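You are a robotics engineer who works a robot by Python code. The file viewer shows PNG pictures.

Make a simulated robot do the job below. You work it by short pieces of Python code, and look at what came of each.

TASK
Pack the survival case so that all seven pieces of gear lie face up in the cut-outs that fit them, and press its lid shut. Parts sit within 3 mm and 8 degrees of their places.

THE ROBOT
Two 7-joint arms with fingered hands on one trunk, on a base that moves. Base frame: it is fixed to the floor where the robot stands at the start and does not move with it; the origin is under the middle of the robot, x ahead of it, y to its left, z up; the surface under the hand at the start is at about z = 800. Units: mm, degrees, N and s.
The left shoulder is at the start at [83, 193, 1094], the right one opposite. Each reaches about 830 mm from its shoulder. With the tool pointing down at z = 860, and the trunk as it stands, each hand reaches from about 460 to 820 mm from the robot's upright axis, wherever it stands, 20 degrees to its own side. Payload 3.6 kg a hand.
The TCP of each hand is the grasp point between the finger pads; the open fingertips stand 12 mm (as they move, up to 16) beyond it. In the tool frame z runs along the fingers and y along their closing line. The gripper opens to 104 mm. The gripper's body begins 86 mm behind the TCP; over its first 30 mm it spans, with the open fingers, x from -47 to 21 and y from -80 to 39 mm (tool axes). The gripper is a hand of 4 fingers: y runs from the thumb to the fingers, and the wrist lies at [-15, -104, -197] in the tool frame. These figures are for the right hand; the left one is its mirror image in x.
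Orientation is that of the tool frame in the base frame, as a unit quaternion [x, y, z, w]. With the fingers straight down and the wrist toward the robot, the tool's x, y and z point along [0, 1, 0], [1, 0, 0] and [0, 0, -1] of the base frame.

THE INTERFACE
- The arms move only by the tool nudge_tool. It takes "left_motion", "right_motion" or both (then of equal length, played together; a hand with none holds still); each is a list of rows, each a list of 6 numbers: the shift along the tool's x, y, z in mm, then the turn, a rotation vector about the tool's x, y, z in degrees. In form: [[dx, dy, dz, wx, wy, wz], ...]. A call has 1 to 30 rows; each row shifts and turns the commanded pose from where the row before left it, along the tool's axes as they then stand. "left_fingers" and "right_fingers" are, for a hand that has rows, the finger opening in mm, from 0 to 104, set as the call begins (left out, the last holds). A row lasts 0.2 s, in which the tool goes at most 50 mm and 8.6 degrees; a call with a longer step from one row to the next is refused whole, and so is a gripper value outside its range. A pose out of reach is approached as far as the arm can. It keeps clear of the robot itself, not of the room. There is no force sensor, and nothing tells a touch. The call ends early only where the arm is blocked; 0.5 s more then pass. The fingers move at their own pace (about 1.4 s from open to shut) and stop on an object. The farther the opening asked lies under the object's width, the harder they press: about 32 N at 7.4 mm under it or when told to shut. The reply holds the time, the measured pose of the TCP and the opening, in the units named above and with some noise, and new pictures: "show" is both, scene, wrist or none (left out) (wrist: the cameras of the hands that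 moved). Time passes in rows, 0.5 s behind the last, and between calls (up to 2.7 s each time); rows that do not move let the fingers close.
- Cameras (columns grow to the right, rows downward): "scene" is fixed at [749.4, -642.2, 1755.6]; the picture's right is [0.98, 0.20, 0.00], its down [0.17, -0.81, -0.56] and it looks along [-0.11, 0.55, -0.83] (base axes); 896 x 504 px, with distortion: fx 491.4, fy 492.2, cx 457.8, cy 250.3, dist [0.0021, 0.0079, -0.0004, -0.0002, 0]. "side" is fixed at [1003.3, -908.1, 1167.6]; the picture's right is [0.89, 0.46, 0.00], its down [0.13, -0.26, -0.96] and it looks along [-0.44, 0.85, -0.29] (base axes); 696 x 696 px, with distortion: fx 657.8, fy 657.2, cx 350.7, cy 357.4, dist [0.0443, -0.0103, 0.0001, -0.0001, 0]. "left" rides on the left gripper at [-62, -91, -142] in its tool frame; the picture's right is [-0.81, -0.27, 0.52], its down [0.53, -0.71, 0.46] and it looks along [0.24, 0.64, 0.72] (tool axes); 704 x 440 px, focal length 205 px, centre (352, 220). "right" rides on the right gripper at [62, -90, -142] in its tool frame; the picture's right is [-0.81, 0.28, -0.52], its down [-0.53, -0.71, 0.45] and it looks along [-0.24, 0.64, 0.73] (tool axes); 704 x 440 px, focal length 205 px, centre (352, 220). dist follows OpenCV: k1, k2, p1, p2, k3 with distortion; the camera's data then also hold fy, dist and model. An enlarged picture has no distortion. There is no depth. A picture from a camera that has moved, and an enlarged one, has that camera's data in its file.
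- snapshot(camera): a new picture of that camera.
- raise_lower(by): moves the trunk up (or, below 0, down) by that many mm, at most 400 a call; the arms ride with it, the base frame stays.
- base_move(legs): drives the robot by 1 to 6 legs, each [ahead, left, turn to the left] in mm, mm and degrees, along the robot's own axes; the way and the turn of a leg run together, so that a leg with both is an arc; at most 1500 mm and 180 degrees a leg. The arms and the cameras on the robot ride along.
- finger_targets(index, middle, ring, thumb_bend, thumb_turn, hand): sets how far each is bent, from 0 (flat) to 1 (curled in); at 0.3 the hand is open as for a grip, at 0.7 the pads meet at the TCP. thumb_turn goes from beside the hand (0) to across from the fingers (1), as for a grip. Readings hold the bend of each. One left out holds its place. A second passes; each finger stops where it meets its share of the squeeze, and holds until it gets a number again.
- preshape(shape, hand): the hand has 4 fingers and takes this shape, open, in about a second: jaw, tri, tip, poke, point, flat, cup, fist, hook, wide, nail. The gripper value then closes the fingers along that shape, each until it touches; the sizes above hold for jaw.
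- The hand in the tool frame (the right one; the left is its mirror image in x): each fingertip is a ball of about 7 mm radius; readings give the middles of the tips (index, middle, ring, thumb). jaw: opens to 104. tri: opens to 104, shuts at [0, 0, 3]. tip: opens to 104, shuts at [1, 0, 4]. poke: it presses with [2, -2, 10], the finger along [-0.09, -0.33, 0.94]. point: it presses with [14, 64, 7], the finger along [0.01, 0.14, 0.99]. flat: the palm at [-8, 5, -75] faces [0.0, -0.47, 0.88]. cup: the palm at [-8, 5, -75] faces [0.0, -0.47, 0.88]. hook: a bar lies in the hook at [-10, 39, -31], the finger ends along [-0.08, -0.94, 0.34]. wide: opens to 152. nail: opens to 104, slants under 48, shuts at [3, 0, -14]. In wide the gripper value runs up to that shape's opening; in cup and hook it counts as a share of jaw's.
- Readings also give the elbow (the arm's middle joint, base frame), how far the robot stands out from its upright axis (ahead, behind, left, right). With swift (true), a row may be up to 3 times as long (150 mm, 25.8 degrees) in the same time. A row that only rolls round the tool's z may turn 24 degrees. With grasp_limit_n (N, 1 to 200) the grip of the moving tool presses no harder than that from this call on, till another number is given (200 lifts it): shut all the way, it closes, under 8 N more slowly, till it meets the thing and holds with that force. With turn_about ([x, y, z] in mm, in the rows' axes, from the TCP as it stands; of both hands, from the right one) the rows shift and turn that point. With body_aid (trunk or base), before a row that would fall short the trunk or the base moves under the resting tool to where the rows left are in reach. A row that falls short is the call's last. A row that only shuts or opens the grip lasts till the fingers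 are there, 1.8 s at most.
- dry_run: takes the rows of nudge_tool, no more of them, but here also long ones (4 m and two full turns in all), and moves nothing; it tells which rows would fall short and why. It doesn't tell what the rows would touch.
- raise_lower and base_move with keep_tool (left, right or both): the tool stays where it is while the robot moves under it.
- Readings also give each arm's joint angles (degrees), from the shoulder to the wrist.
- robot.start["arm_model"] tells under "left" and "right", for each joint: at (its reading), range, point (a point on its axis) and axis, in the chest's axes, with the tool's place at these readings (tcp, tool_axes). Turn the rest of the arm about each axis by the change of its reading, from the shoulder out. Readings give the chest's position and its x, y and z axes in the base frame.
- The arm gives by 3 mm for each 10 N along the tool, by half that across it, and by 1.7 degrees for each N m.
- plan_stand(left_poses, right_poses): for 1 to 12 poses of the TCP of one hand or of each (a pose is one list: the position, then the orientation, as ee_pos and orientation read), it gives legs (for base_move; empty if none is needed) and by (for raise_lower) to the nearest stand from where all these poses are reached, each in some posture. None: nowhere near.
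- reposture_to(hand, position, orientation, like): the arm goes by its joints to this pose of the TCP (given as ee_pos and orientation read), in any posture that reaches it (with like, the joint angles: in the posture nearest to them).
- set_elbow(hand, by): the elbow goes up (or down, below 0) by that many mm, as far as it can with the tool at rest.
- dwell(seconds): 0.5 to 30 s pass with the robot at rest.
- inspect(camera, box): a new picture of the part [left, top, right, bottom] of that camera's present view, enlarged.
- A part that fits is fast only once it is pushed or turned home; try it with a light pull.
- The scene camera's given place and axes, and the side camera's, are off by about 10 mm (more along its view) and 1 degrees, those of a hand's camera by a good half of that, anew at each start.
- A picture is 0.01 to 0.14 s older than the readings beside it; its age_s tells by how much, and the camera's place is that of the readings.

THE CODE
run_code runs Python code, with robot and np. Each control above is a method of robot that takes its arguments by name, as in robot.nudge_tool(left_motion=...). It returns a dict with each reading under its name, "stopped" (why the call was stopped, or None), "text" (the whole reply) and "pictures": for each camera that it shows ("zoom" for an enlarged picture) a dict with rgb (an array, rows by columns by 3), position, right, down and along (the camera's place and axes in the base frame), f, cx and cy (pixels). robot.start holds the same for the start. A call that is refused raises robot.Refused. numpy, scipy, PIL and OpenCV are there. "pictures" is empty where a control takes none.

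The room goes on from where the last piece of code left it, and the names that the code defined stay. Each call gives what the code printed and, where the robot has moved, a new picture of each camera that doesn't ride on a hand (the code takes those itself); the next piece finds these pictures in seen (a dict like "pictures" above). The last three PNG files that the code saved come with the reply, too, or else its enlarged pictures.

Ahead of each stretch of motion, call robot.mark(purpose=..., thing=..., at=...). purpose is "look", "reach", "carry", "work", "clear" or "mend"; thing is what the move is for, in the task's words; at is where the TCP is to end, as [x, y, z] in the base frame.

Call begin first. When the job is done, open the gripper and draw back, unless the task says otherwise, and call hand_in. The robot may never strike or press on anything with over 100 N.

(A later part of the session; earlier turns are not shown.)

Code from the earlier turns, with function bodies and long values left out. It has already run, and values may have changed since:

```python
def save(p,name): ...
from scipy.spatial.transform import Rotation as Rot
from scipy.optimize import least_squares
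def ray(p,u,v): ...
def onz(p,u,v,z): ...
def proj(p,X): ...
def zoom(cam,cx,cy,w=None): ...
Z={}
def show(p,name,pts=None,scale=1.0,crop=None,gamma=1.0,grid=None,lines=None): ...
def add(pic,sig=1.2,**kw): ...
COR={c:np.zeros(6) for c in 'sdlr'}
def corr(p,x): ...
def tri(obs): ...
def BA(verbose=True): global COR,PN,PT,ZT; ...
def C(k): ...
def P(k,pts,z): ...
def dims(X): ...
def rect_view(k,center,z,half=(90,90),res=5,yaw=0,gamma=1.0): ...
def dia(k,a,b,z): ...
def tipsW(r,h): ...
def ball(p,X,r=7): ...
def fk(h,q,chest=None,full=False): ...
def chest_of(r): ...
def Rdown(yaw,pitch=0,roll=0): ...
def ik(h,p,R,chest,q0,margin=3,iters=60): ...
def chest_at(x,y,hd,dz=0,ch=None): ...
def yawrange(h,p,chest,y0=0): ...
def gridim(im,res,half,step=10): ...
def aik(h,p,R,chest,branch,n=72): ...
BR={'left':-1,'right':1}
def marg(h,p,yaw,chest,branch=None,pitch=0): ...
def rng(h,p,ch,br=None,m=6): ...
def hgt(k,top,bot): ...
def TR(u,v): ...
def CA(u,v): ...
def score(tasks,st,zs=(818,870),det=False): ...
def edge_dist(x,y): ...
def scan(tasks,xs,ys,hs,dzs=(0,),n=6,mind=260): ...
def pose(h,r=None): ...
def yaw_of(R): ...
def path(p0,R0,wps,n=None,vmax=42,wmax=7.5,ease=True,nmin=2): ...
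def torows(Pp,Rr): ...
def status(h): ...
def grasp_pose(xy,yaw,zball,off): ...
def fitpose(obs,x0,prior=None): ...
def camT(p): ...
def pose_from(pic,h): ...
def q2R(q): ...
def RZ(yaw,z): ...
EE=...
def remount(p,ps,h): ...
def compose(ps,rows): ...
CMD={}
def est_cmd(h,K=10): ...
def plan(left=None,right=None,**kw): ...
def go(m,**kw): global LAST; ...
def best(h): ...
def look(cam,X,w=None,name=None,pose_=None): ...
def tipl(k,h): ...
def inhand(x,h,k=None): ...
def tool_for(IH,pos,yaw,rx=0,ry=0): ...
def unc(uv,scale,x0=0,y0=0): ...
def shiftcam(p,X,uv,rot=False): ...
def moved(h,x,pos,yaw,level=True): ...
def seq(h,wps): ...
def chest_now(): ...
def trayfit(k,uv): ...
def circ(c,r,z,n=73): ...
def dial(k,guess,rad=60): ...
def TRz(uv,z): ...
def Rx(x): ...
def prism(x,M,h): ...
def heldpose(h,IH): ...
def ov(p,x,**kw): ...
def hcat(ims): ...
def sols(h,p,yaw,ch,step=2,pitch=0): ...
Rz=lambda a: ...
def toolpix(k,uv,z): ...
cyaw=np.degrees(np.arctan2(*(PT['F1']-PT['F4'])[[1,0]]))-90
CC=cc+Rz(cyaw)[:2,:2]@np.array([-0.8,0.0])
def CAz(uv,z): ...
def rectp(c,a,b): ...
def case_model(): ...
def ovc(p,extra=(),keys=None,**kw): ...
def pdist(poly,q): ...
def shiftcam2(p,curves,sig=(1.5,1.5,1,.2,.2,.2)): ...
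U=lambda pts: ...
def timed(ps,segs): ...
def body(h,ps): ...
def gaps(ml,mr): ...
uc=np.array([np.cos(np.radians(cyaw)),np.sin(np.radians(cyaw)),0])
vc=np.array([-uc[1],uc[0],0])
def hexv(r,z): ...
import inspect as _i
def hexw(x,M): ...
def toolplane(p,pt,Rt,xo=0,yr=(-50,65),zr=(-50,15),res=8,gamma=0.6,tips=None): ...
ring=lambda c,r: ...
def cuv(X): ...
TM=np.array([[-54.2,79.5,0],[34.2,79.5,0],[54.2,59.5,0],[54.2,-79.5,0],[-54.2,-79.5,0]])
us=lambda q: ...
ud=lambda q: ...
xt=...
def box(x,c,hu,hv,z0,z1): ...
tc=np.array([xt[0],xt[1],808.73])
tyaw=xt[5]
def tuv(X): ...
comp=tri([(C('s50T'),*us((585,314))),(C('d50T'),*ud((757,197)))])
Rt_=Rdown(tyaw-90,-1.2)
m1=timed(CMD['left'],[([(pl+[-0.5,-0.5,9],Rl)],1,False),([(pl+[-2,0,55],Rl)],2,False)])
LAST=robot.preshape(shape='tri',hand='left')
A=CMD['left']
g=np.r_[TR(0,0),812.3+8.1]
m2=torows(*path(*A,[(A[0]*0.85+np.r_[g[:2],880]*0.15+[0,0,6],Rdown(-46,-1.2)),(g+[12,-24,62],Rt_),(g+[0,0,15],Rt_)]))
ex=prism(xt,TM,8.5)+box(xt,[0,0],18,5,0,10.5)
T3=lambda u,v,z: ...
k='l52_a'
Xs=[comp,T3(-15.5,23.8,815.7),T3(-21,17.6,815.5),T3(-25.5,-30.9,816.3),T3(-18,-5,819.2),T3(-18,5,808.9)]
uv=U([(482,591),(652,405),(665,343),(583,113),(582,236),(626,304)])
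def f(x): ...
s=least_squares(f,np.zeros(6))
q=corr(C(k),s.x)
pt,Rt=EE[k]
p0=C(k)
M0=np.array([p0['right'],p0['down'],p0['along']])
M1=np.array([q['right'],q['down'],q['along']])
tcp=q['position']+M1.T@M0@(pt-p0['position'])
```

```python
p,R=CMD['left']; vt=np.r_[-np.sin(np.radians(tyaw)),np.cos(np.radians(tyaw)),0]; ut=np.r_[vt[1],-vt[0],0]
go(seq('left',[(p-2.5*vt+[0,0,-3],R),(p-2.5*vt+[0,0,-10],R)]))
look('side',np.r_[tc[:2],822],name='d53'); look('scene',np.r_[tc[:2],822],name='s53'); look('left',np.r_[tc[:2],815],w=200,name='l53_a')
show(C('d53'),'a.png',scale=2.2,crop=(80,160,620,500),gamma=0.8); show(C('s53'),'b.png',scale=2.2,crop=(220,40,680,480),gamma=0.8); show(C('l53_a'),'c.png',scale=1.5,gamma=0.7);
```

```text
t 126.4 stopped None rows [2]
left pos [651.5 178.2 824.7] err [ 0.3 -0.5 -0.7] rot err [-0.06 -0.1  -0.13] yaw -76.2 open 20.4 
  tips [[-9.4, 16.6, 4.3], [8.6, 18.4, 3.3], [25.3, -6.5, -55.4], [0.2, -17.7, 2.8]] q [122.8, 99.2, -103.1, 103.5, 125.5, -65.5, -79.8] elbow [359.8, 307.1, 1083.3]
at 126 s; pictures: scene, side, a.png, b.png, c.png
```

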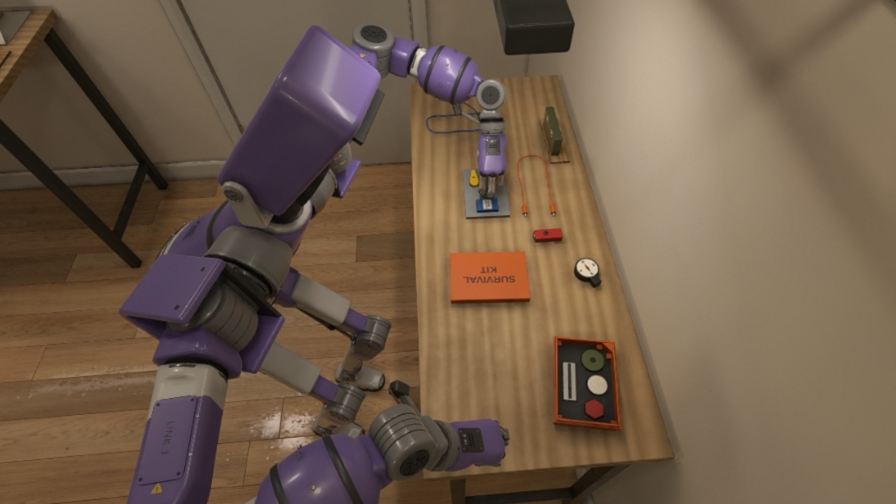

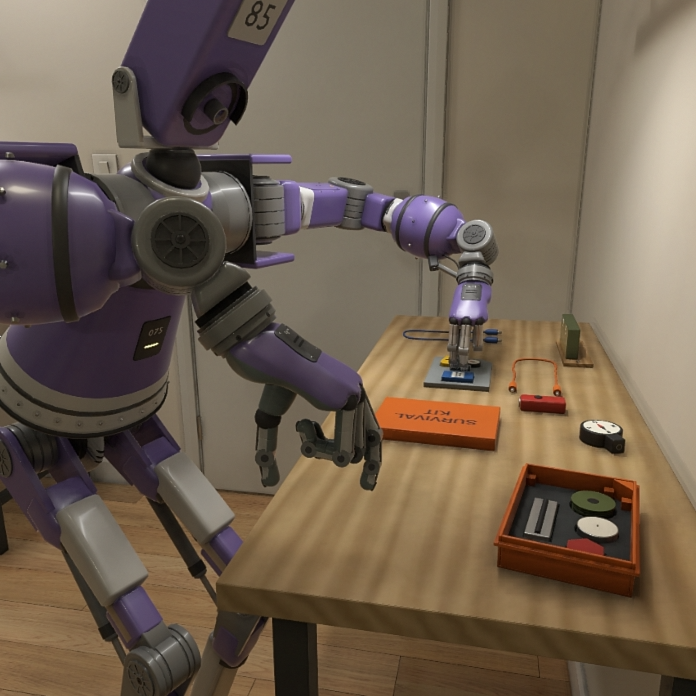

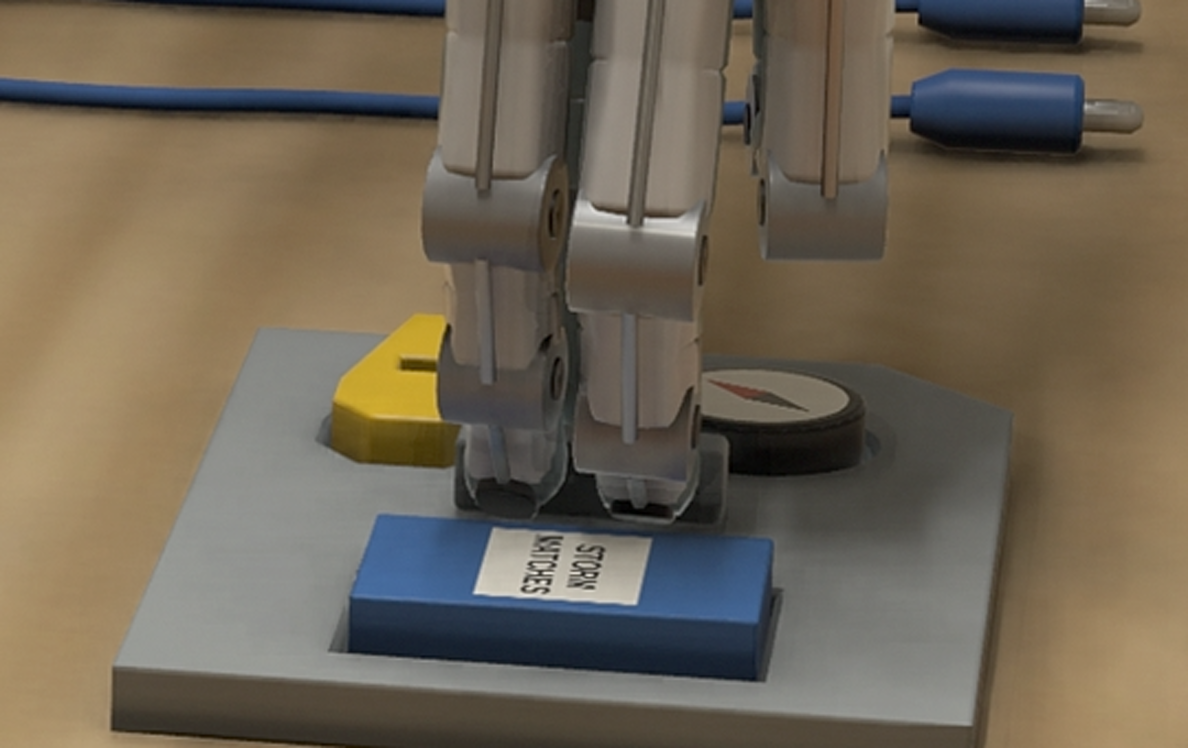

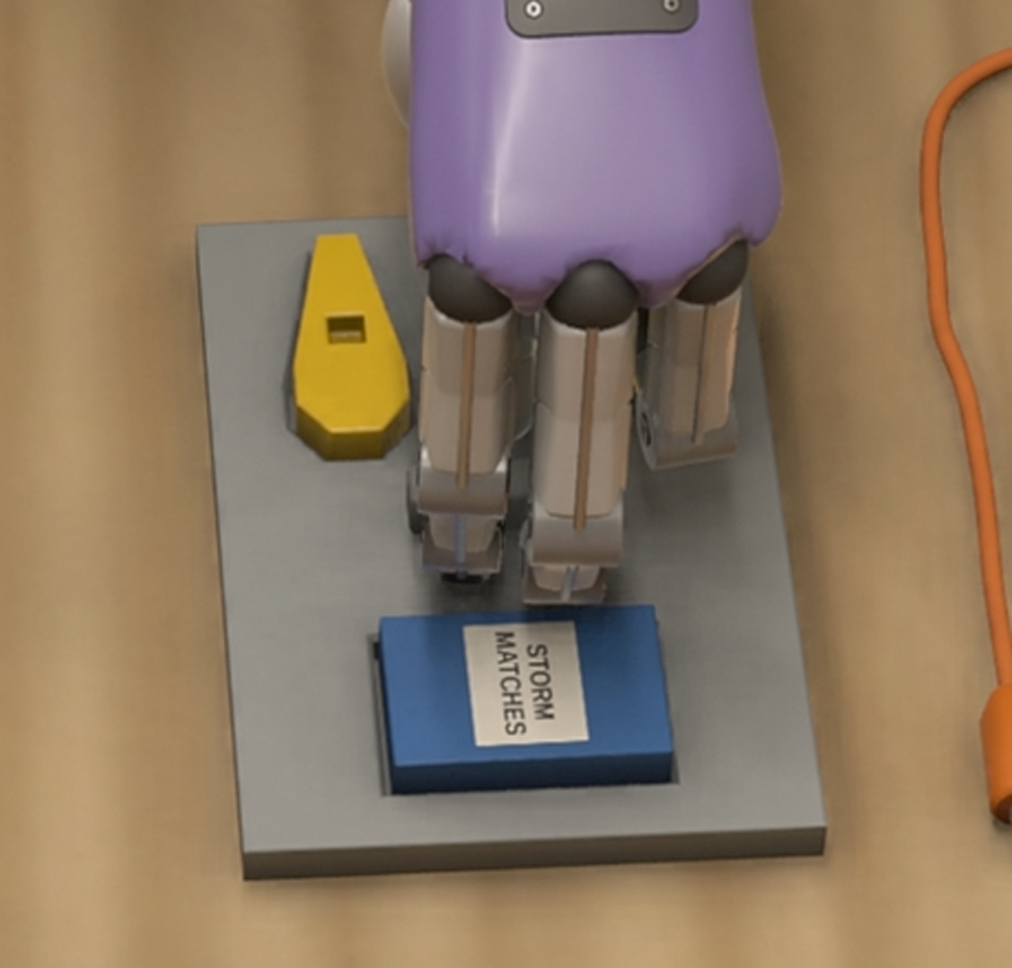

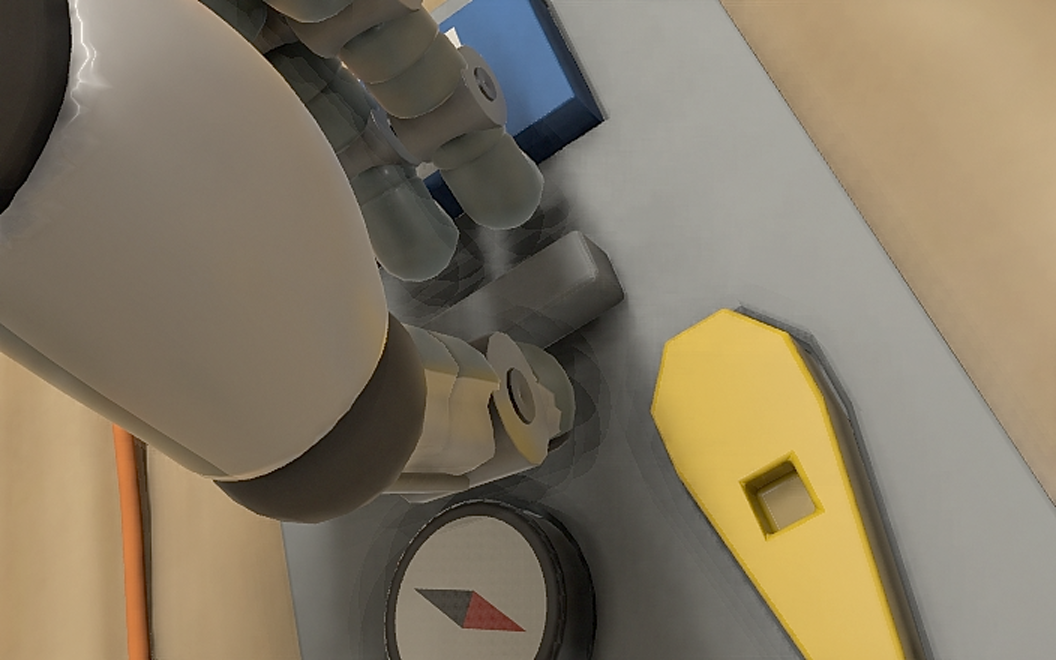

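```python
def truetcp(k,Xs,uv,sig=(6,6,4,.3,.3,.3)):
    def f(x): 
        q=corr(C(k),x); return np.concatenate([(proj(q,np.array(Xs))-uv).ravel(),x/np.array(sig)])
    s=least_squares(f,np.zeros(6)); q=corr(C(k),s.x); print(s.x.round(2),s.fun[:-6].round(1))
    pt,Rt=EE[k]; p0=C(k)
    M0=np.array([p0['right'],p0['down'],p0['along']]); M1=np.array([q['right'],q['down'],q['along']])
    return q,q['position']+M1.T@M0@(pt-p0['position'])
Xs=[comp,T3(-15.5,23.8,815.7),T3(-21,17.6,815.5),T3(-25.5,-30.9,816.3),T3(-18,-5,819.2),T3(-18,5,808.9)]
q,tcp=truetcp('l53_a',Xs,U([(470,609),(651,412),(665,343),(578,97),(578,228),(625,299)])); print(tcp.round(2),tuv(tcp).round(2),CMD['left'][0].round(2))
Rt=CMD['left'][1]
for kk,fn,kw in(('d53','a.png',dict(scale=3,crop=(200,260,500,460))),('s53','b.png',dict(scale=3,crop=(340,160,600,400)))):
    show(C(kk),fn,gamma=0.7,lines=[ball(C(kk),X) for X in tcp+np.array(LAST['left_fingertips'])@Rt.T],**kw)
```

```text
[ 1.17  0.63 -0.62 -0.09  0.29 -0.1 ] [ 0.6  1.2 -3.8 -5.4 -1.7  3.4 -1.8 -1.2  1.9 -0.5  5.1  2.6]
[649.69 179.7  824.03] [[ -1.26  -1.18 824.03]] [651.24 178.72 825.41]
at 126 s; pictures: a.png, b.png
```

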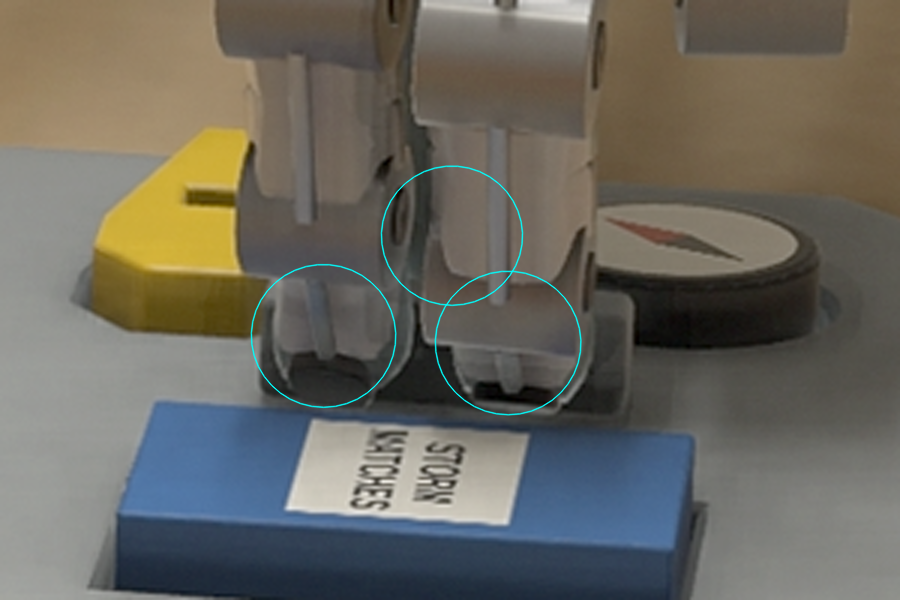

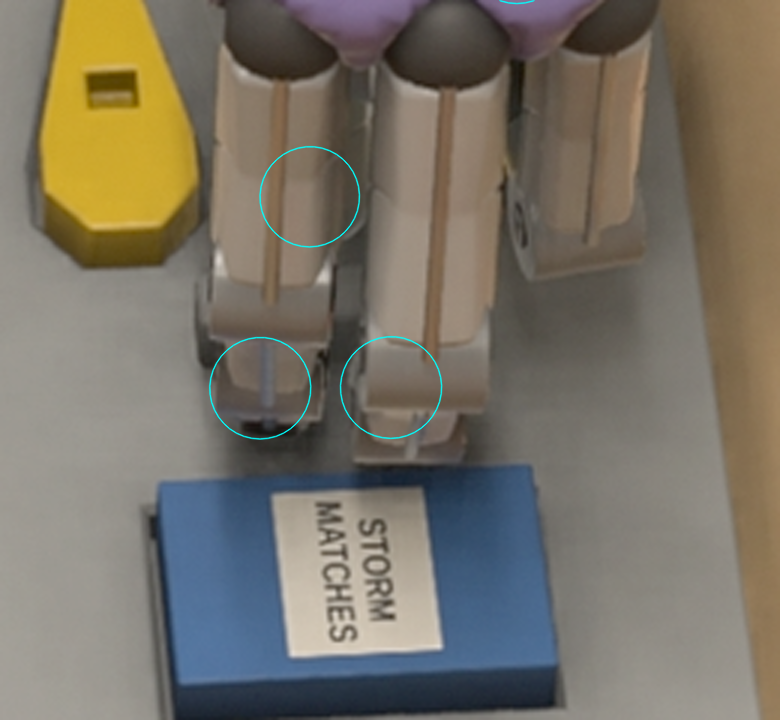

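```python
p,R=CMD['left']
go(seq('left',[(p+1.2*vt+[0,0,-4.0],R)]))
go({'left_motion':[[0.]*6]},left_fingers=0,grasp_limit_n=7)
look('side',np.r_[tc[:2],822],name='d54'); look('scene',np.r_[tc[:2],822],name='s54'); look('left',np.r_[tc[:2],815],w=200,name='l54_a')
show(C('d54'),'a.png',scale=2.2,crop=(80,160,620,500),gamma=0.8,lines=[proj(C('d54'),L) for L in ex[:2]]); show(C('s54'),'b.png',scale=2.2,crop=(220,40,680,480),gamma=0.8,lines=[proj(C('s54'),L) for L in ex[:2]]); show(C('l54_a'),'c.png',scale=1.5,gamma=0.6);
```

```text
t 127.0 stopped None rows [1]
left pos [651.3 180.2 821.2] err [ 0.4  0.3 -0.2] rot err [-0.06 -0.1  -0.13] yaw -76.2 open 20.4 
  tips [[-9.4, 16.6, 4.3], [8.6, 18.4, 3.3], [25.3, -6.5, -55.4], [-0.1, -16.8, 3.6]] q [122.4, 98.9, -103.5, 102.9, 125.8, -65.1, -80.6] elbow [358.4, 308.0, 1086.7]
t 128.1 stopped None rows [1]
left pos [651.3 180.4 821.2] err [ 0.4  0.5 -0.2] rot err [-0.06 -0.1  -0.13] yaw -76.2 open 5.6 
  tips [[-9.0, 9.9, 4.5], [8.8, 11.2, 4.0], [24.0, -6.4, -56.4], [0.0, -11.4, 2.6]] q [122.4, 98.9, -103.5, 102.9, 125.8, -65.1, -80.6] elbow [358.4, 308.0, 1086.7]
at 128 s; pictures: scene, side, a.png, b.png, c.png
```

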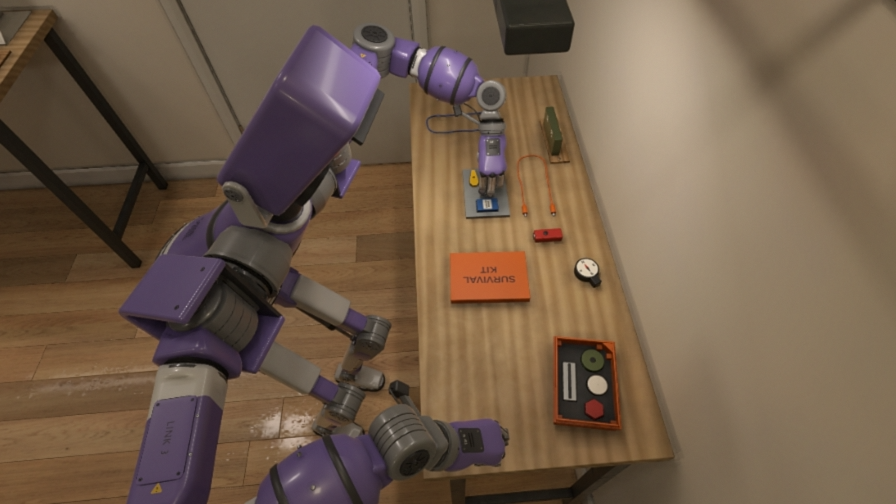

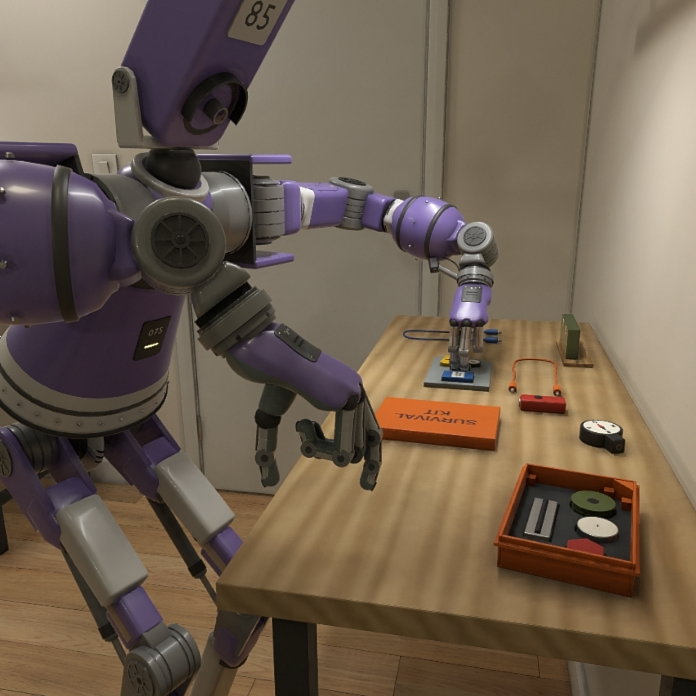

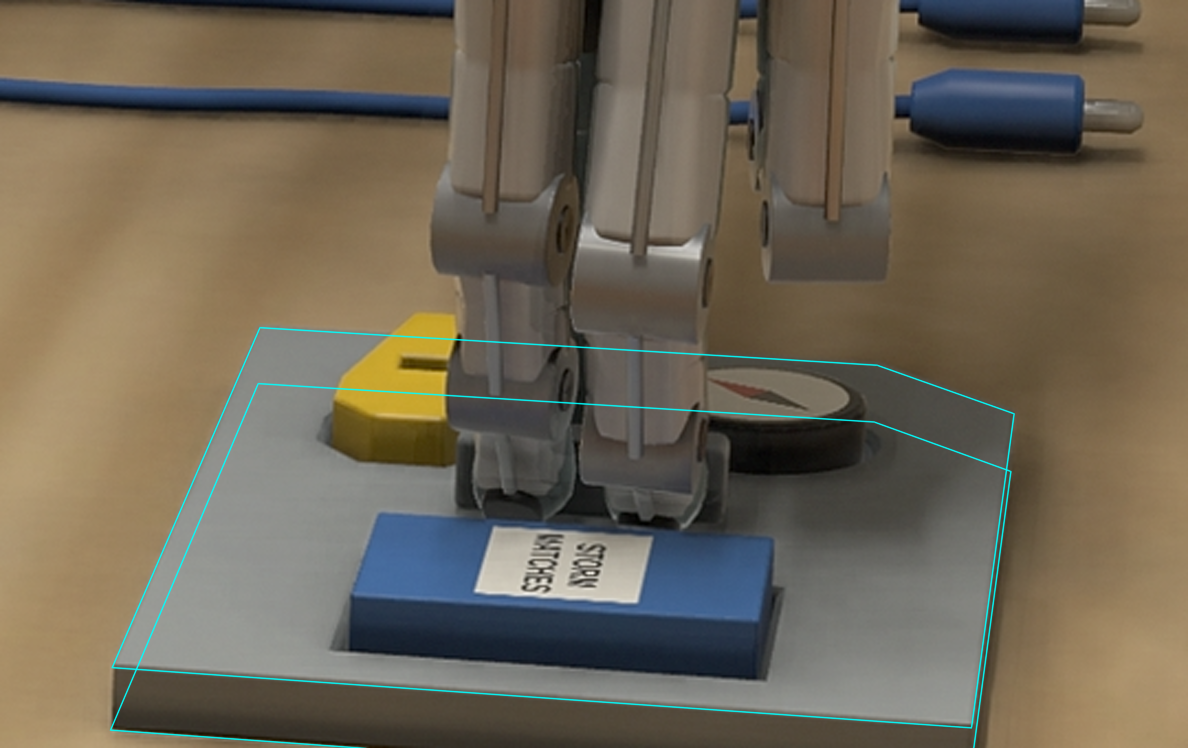

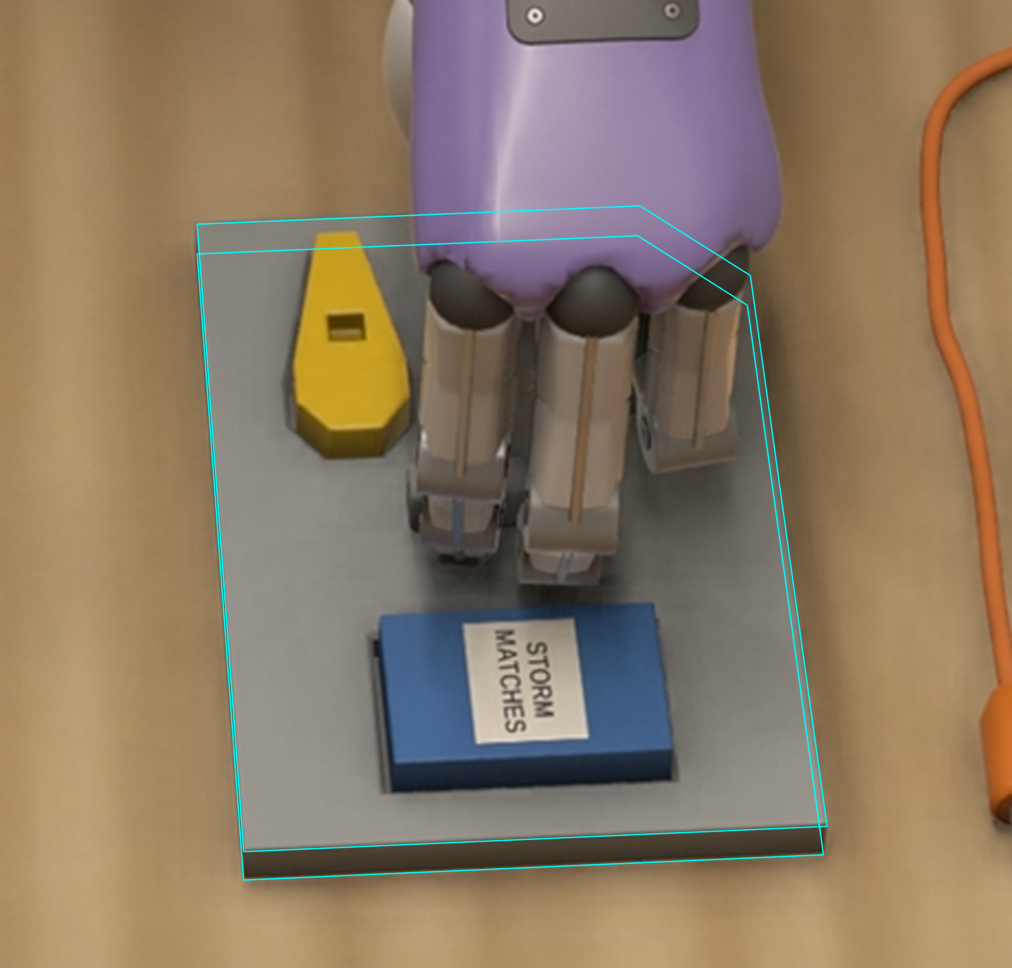

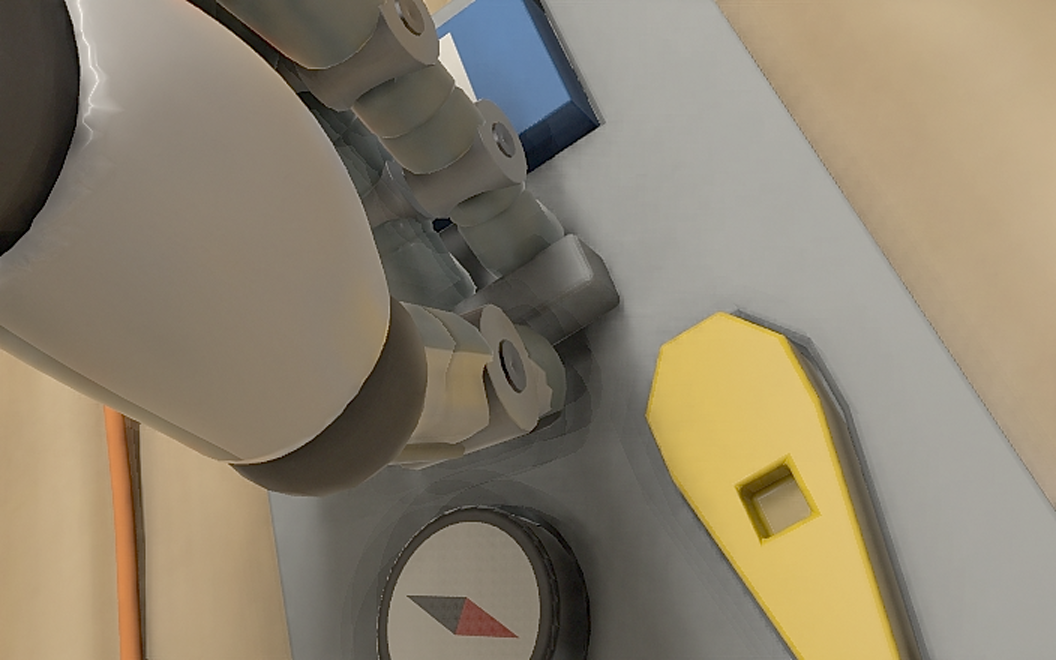

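```python
p,R=CMD['left']
robot.mark(purpose='carry',thing='tray',at=[round(CC[0],1),round(CC[1],1),843])
go(seq('left',[(p+[0,0,3],R),(p+[0,0,8],R),(p+[0,0,14],R)]))
look('side',np.r_[tc[:2],822],name='d55'); look('scene',np.r_[tc[:2],822],name='s55'); look('left',np.r_[tc[:2],829],w=200,name='l55_a')
xe=xt+[0,0,14,0,0,0]; ex=prism(xe,TM,8.5)
show(C('d55'),'a.png',scale=2.2,crop=(80,160,620,500),gamma=0.8,lines=[proj(C('d55'),L) for L in ex[:2]]); show(C('s55'),'b.png',scale=2.2,crop=(220,40,680,480),gamma=0.8,lines=[proj(C('s55'),L) for L in ex[:2]]); show(C('l55_a'),'c.png',scale=1.5,gamma=0.6);
```

```text
t 129.0 stopped None rows [3]
left pos [650.7 180.5 835.4] err [-0.2  0.6 -0. ] rot err [-0.04 -0.21 -0.13] yaw -76.2 open 4.9 
  tips [[-9.0, 9.9, 4.5], [9.1, 10.5, 3.6], [25.6, -5.8, -64.3], [0.0, -11.4, 2.6]] q [123.0, 99.6, -101.4, 103.7, 125.5, -67.1, -78.9] elbow [355.4, 303.7, 1086.3]
at 129 s; pictures: scene, side, a.png, b.png, c.png
```

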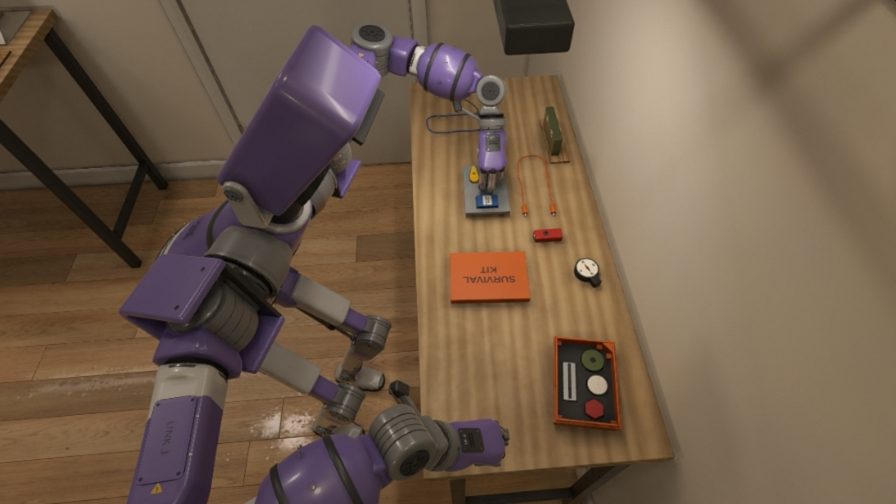

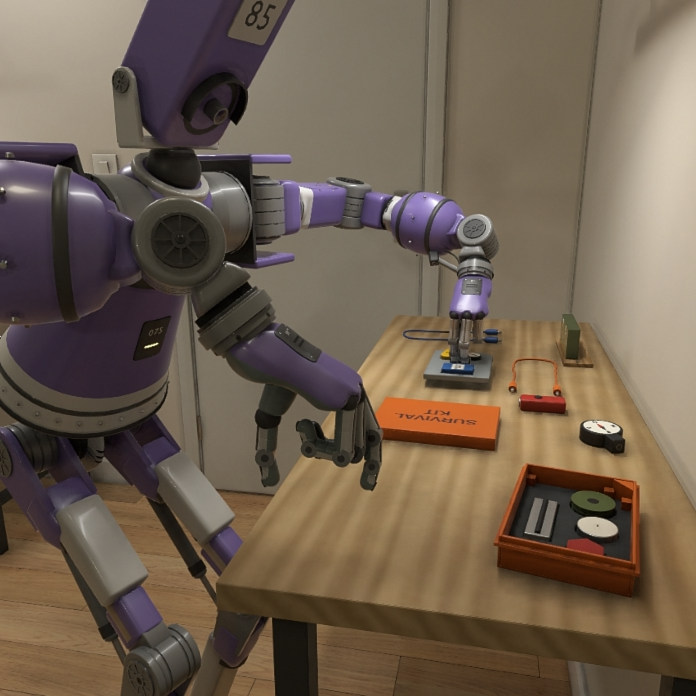

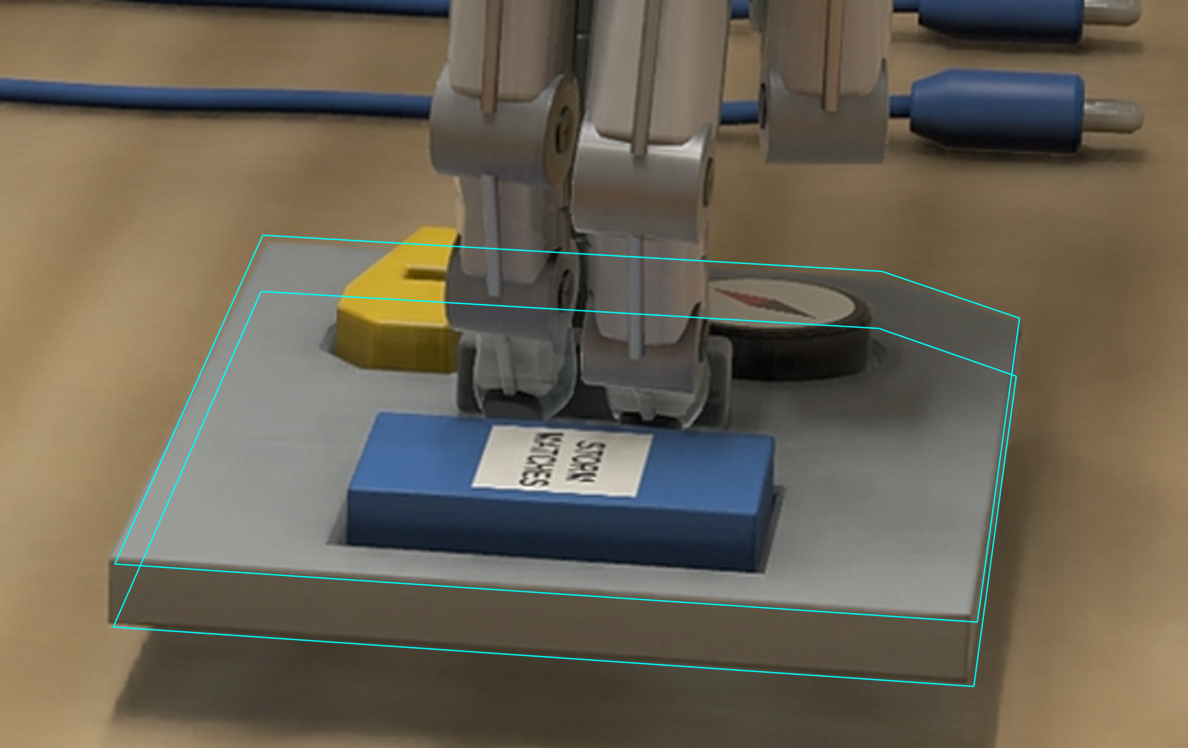

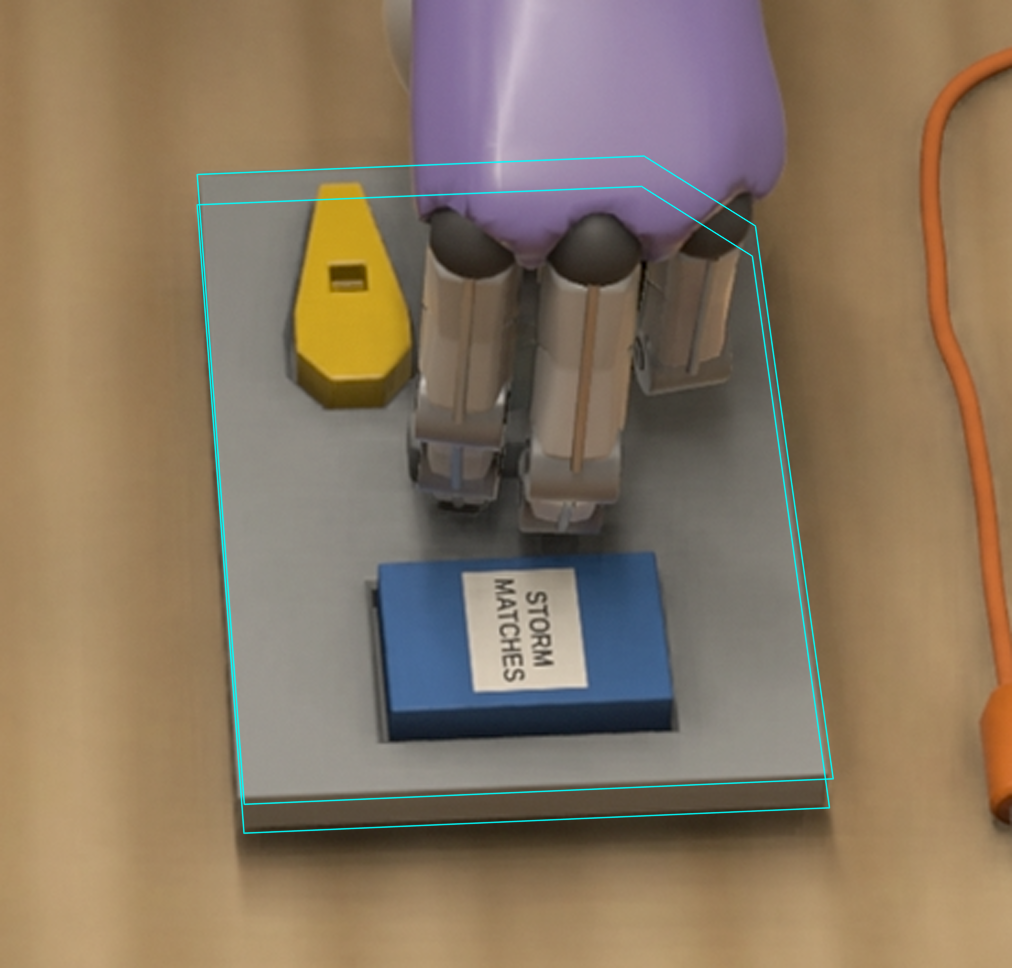

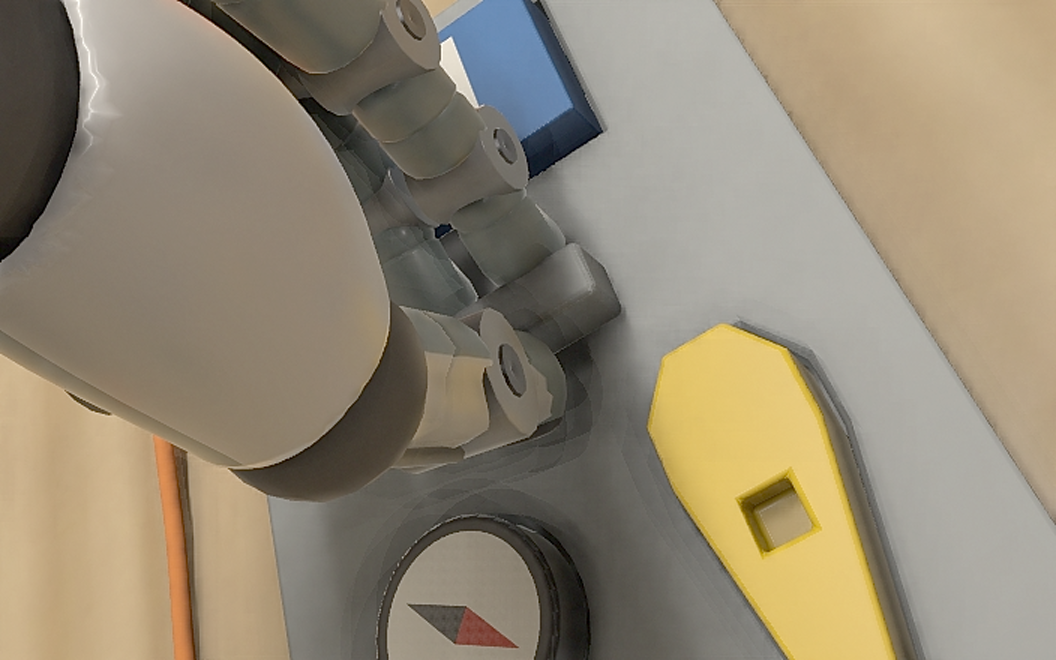

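```python
ud=lambda q:unc(q,2.2,80,160)
x55=fitpose([(C('s55'),TM[[0,4,3]],us([(198,177),(239,797),(826,774)])),(C('d55'),TM,ud([(264,240),(882,274),(1018,318),(973,615),(109,559)]))],xe,prior=[5,5,5,3,3,3])
IHt=inhand(x55,'left'); print(IHt[0].round(2),Rot.from_matrix(IHt[1]).as_euler('xyz',degrees=True).round(2))
U3=np.r_[uc[:2],0]; V3=np.r_[vc[:2],0]
def traypose(u,v,zc,tu,tv,dy=0):
    """tray top centre at case (u,v), tu: tilt about u (+ raises +v end), tv: tilt about v (+ lowers +u side)"""
    Ro=Rz(cyaw+dy)@Rot.from_euler('xy',[tu,tv],degrees=True).as_matrix()
    return np.r_[CC[:2],zc]+u*U3+v*V3,Ro
def toolof(IH,pos,Ro): Rt=Ro@IH[1].T; return pos-Rt@IH[0],Rt
def corners(pos,Ro): return cuv((TM-[0,0,8.5])@Ro.T+pos)
for tu,tv in[(0,0),(2.2,-1.8),(-2.2,-1.8),(-2.2,1.8),(2.2,1.8)]:
    pos,Ro=traypose(0,0,850,tu,tv); T=toolof(IHt,pos,Ro)
    A=CMD['left']
    m=torows(*path(*A,[(A[0]+[4,-8,32],A[1]),(T[0]+[-12,22,12],T[1]),T,toolof(IHt,*traypose(0,0,830.7,0,0))]))
    d=robot.dry_run(left_motion=m); 
    o=aik('left',T[0],T[1],chest_now(),BR['left']); 
    print(tu,tv,d['text'].split('\n')[0],corners(pos,Ro)[:,2].round(1),None if o is None else o[1].max().round(1))
```

```text
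fit [650.12 181.76 822.58  -0.49  -0.33  13.6 ] sd [0.17 0.43 0.22 0.1  0.15 0.09] maxres 1.25
[-0.33 -1.97 12.79] [-179.24    0.23    0.26]
0 0 every row is in reach [841.5 841.5 841.5 841.5 841.5] 8.2
2.2 -1.8 every row is in reach [842.9 845.6 845.5 840.2 836.8] 12.3
-2.2 -1.8 every row is in reach [836.8 839.5 840.9 846.3 842.9] 16.9
-2.2 1.8 every row is in reach [840.2 837.4 837.5 842.9 846.3] 2.7
2.2 1.8 every row is in reach [846.3 843.5 842.1 836.8 840.2] None
at 129 s; pictures: scene, side
```

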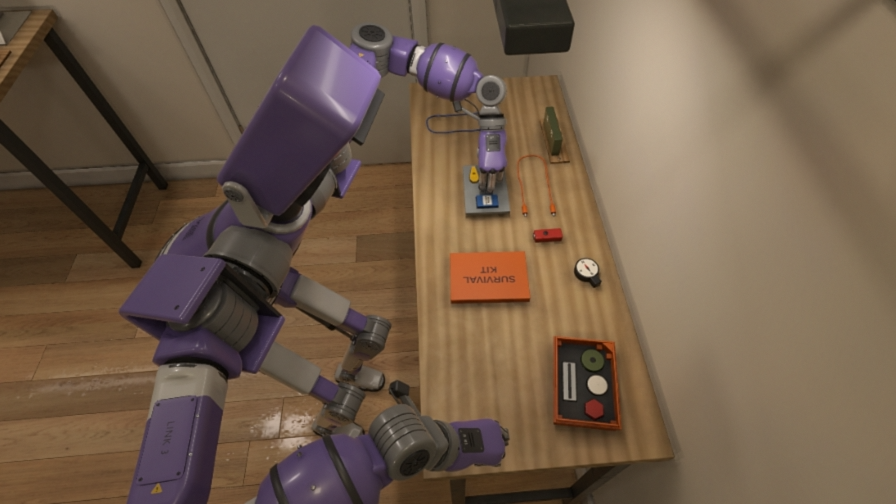

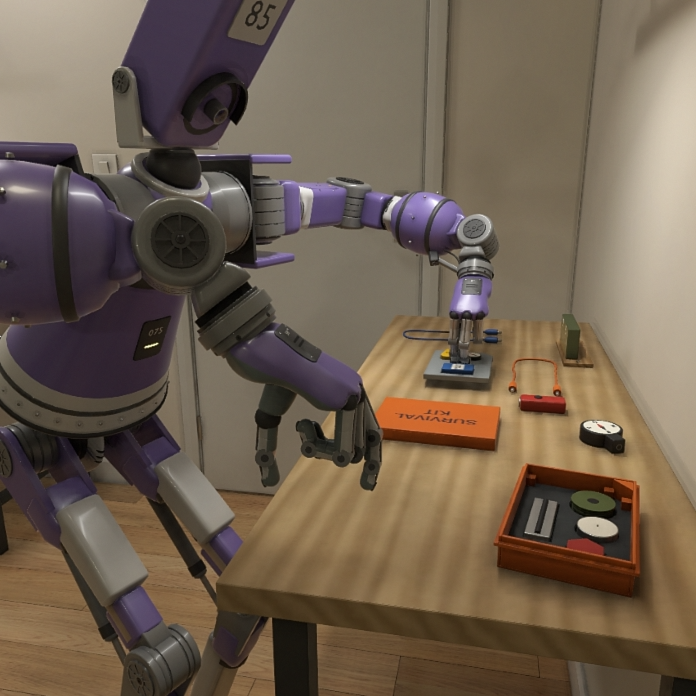

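```python
T=toolof(IHt,*traypose(0,0,830.7,0,0))
Q,mg,El=aik('left',T[0],T[1],chest_now(),BR['left'])
for i in range(0,len(Q),max(1,len(Q)//12)): print(Q[i].round(0),mg[i].round(1),El[i].round(0))
print([j['range'] for j in robot.start['arm_model']['left']['joints']] if 'joints' in robot.start['arm_model']['left'] else robot.start['arm_model']['left'])
for du in(10,20,30,40):
    m=torows(*path(*CMD['left'],[(T[0]+[-12,22,25],T[1]),(T[0]+du*np.array([0.95,-0.3,0]),T[1])])); print(du,robot.dry_run(left_motion=m)['text'].split('\n')[0][:200])
```

```text
[ 130.   -8. -164.   26. -156.  -61.  -82.] -16.9 [ 658.  -83. 1103.]
[127. -20. 137.  26. -94. -72. -91.] 3.3 [ 647. -119. 1093.]
[114. -23.  73.  26. -37. -84. -85.] 0.1 [ 641. -128. 1055.]
[105. -14.  11.  26.  21. -86. -71.] 6.3 [ 646. -101. 1027.]
[109.  -2. -47.  26.  78. -76. -62.] 6.3 [ 657.  -64. 1037.]
[ 121.    1. -106.   26.  138.  -63.  -67.] 6.3 [ 663.  -55. 1075.]
[ -50.  188.   16.   26. -156.  -61.  -82.] -40.5 [ 658.  -83. 1103.]
[-53. 200. -43.  26. -94. -72. -91.] -52.7 [ 647. -119. 1093.]
[ -66.  203. -107.   26.  -37.  -84.  -85.] -55.9 [ 641. -128. 1055.]
[ -75.  194. -169.   26.   21.  -86.  -71.] -46.6 [ 646. -101. 1027.]
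[-71. 182. 133.  26.  78. -76. -62.] -34.7 [ 657.  -64. 1037.]
[-59. 179.  74.  26. 138. -63. -67.] -31.7 [ 663.  -55. 1075.]
{'at': [93.3, 46.32, -23.22, 115.12, 55.28, -111.18, 36.43], 'range': [[-66.0, 170.0], [-23.0, 147.0], [-147.0, 147.0], [2.0, 144.0], [-164.0, 164.0], [-115.0, 115.0], [-172.0, 172.0]], 'point': [[20.0, 124.6, 0.0], [20.0, 192.6, 0.0], [84.5, 260.3, 3.7], [241.9, 410.3, 39.6], [255.3, 375.0, 128.6], [239.1, 266.6, 290.9], [290.8, 266.6, 272.1]], 'axis': [[0.0, -1.0, 0.0], [-0.0575, 0.0, 0.9983], [-0.6895, -0.7232, -0.0397], [0.6862, -0.6347, -0.3554], [0.0827, 0.5536, -0.8287], [-0.2032, -0.8047, -0.5578], [-0.9396, 0.0, 0.3422]], 'slides': [False, False, False, False, False, False, False], 'tcp': [434.1, 251.6, 182.3], 'tool_axes': [[0.0, 1.0, -0.0002], [0.8388, 0.0001, 0.5445], [0.5445, -0.0001, -0.8388]]}
10 left hand would fall short: row 17 (row 17: the arm is stretched; short by 5.0 mm and 0.0 degrees; the last pose is in reach with the trunk moved by -50.0 mm; with body_aid the robot looks for a place
20 left hand would fall short: row 16, 17 (row 16: the arm is stretched; short by 5.0 mm and 0.0 degrees; the last pose is in reach with the trunk moved by -100.0 mm; with body_aid the robot looks for a 
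30 left hand would fall short: row 16, 17 (row 16: the arm is stretched; short by 15.0 mm and 0.0 degrees; the last pose is in reach with the trunk moved by -150.0 mm; with body_aid the robot looks for a
40 left hand would fall short: row 16, 17 (row 16: the arm is stretched; short by 24.0 mm and 0.0 degrees; no clear posture reaches the last pose from here; it does with the base 100.0 mm ahead and 0.0 t
at 129 s; pictures: scene, side
```

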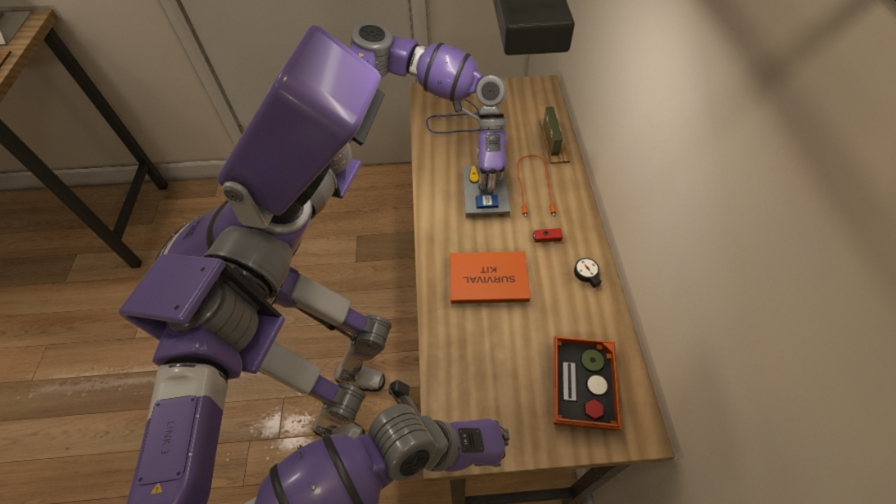

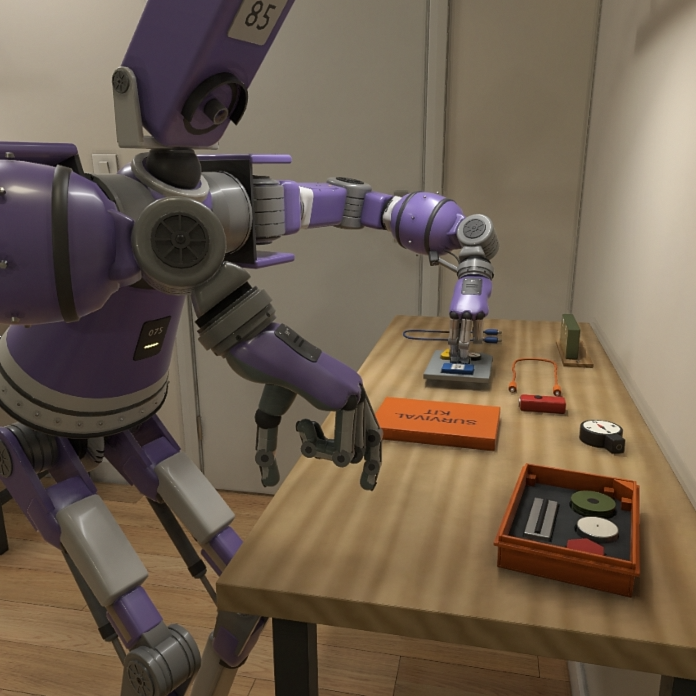

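```python
S=corr(robot.snapshot(camera='scene')['pictures']['scene'],COR['s']); D=corr(robot.snapshot(camera='side')['pictures']['side'],COR['d'])
print('table edge',[onz(S,*q,800.6).round(0) for q in[(410,85),(414,250),(420,380),(424,476)]])
print('left knee',tri([(S,372,330),(D,226,637)]).round(0))
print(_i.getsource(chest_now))
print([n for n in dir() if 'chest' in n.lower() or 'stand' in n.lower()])
bx,by,bh=LAST['robot x, y, heading']; cp,cR=chest_now()
def chest_at(dx,dy,dh):
    Rb=Rz(dh); b0=np.array([bx,by,0]); return b0+[dx,dy,0]+Rb@(cp-b0),Rb@cR
for dx,dy,dh in[(0,0,0),(30,0,0),(50,0,0),(30,-40,0),(30,-60,0),(50,-50,0),(0,0,-10),(20,-20,-8),(30,-30,-6),(40,-80,0)]:
    ch=chest_at(dx,dy,dh)
    o=aik('left',T[0],T[1],ch,BR['left'])
    print(dx,dy,dh,'elbow',o[0][0,3].round(0),'tray',np.round(marg('left',T[0],-85,ch)),'lid pick',np.round(marg('left',[699,-68,815],-77.6,ch)),np.round(marg('left',[699,-68,880],-77.6,ch)),'lid place',np.round(marg('left',np.r_[CC[:2],840],5,ch)),np.round(marg('left',np.r_[CC[:2],880],5,ch)),'right press',np.round(marg('right',np.r_[CC[:2],850]-[0,45,0],20,ch)))
```

```text
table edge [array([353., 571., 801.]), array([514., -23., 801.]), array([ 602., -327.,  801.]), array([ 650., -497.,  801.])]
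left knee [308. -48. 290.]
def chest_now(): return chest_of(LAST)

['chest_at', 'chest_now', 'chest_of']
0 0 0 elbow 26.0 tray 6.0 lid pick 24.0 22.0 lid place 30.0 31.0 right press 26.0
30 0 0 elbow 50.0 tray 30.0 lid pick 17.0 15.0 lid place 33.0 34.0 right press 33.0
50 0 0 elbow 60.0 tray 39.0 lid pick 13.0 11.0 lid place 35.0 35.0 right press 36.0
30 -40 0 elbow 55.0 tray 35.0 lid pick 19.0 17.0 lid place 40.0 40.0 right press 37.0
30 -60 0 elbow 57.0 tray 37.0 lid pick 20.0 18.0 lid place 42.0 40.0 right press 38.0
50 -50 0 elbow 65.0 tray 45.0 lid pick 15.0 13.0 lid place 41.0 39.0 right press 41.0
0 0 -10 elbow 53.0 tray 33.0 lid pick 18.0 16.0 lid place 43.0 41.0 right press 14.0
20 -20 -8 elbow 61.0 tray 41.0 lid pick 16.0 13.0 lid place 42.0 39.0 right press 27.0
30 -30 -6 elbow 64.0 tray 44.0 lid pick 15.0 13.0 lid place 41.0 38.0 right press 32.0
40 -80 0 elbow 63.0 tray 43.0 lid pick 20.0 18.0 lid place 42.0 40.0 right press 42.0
at 129 s; pictures: none, as the robot has not moved
```

```python
p,R=CMD['left']
robot.mark(purpose='carry',thing='tray',at=[round(CC[0],1),round(CC[1],1),843])
go(seq('left',[(p+[0,0,7],R),(p+[1,-2,18],R),(p+[2,-4,27],R)]))
LAST=robot.base_move(legs=[[40,-67,0]])
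print(LAST['stopped'],LAST['time_s'],LAST['robot x, y, heading'],LAST['left_ee_pos'],LAST['right_ee_pos'],LAST['left_opening'],LAST['left_fingertips'],LAST['chest position'])
est_cmd('left'); est_cmd('right')
c=CMD['left'][0]-[0,0,12]
look('side',c,name='d56'); look('scene',c,name='s56'); look('left',c+[0,0,6],w=200,name='l56_a')
xe=heldpose('left',IHt); print(xe.round(2)); ex=prism(xe,TM,8.5)
show(C('d56'),'a.png',scale=1.7,crop=(0,160,696,540),gamma=0.8,lines=[proj(C('d56'),L) for L in ex[:1]]); show(C('s56'),'b.png',scale=2.2,crop=(220,20,680,490),gamma=0.8,lines=[proj(C('s56'),L) for L in ex[:1]]); show(C('l56_a'),'c.png',scale=1.5,gamma=0.6);
```

```text
t 130.1 stopped None rows [3]
left pos [650.4 177.7 863. ] err [-2.5  1.8  0.6] rot err [-0.06 -0.1  -0.13] yaw -76.2 open 4.9 
  tips [[-9.0, 9.9, 4.5], [9.1, 10.5, 3.6], [24.9, -4.4, -66.1], [0.0, -11.4, 2.6]] q [124.0, 100.4, -97.3, 105.2, 125.1, -70.8, -75.1] elbow [354.1, 304.6, 1089.9]
None 131.6 [295.0, -263.2, -4.6] [686.6, 107.8, 862.8] [771.2, -526.8, 904.2] 4.9 [[-9.0, 9.9, 4.5], [9.1, 10.5, 3.6], [24.9, -4.4, -66.1], [0.0, -11.4, 2.6]] [357.1, -268.3, 1102.9]
left cmd [686.31 107.99 862.45] cmd-meas [-0.29  0.19 -0.35  0.02  0.03 -0.02] rms 0.24
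right cmd [ 771.   -525.71  904.98] cmd-meas [-0.2   1.09  0.78  0.02 -0.14  0.2 ] rms 0.26
[685.76 109.46 849.79  -0.51  -0.33  13.54]
at 132 s; pictures: scene, side, a.png, b.png, c.png
```

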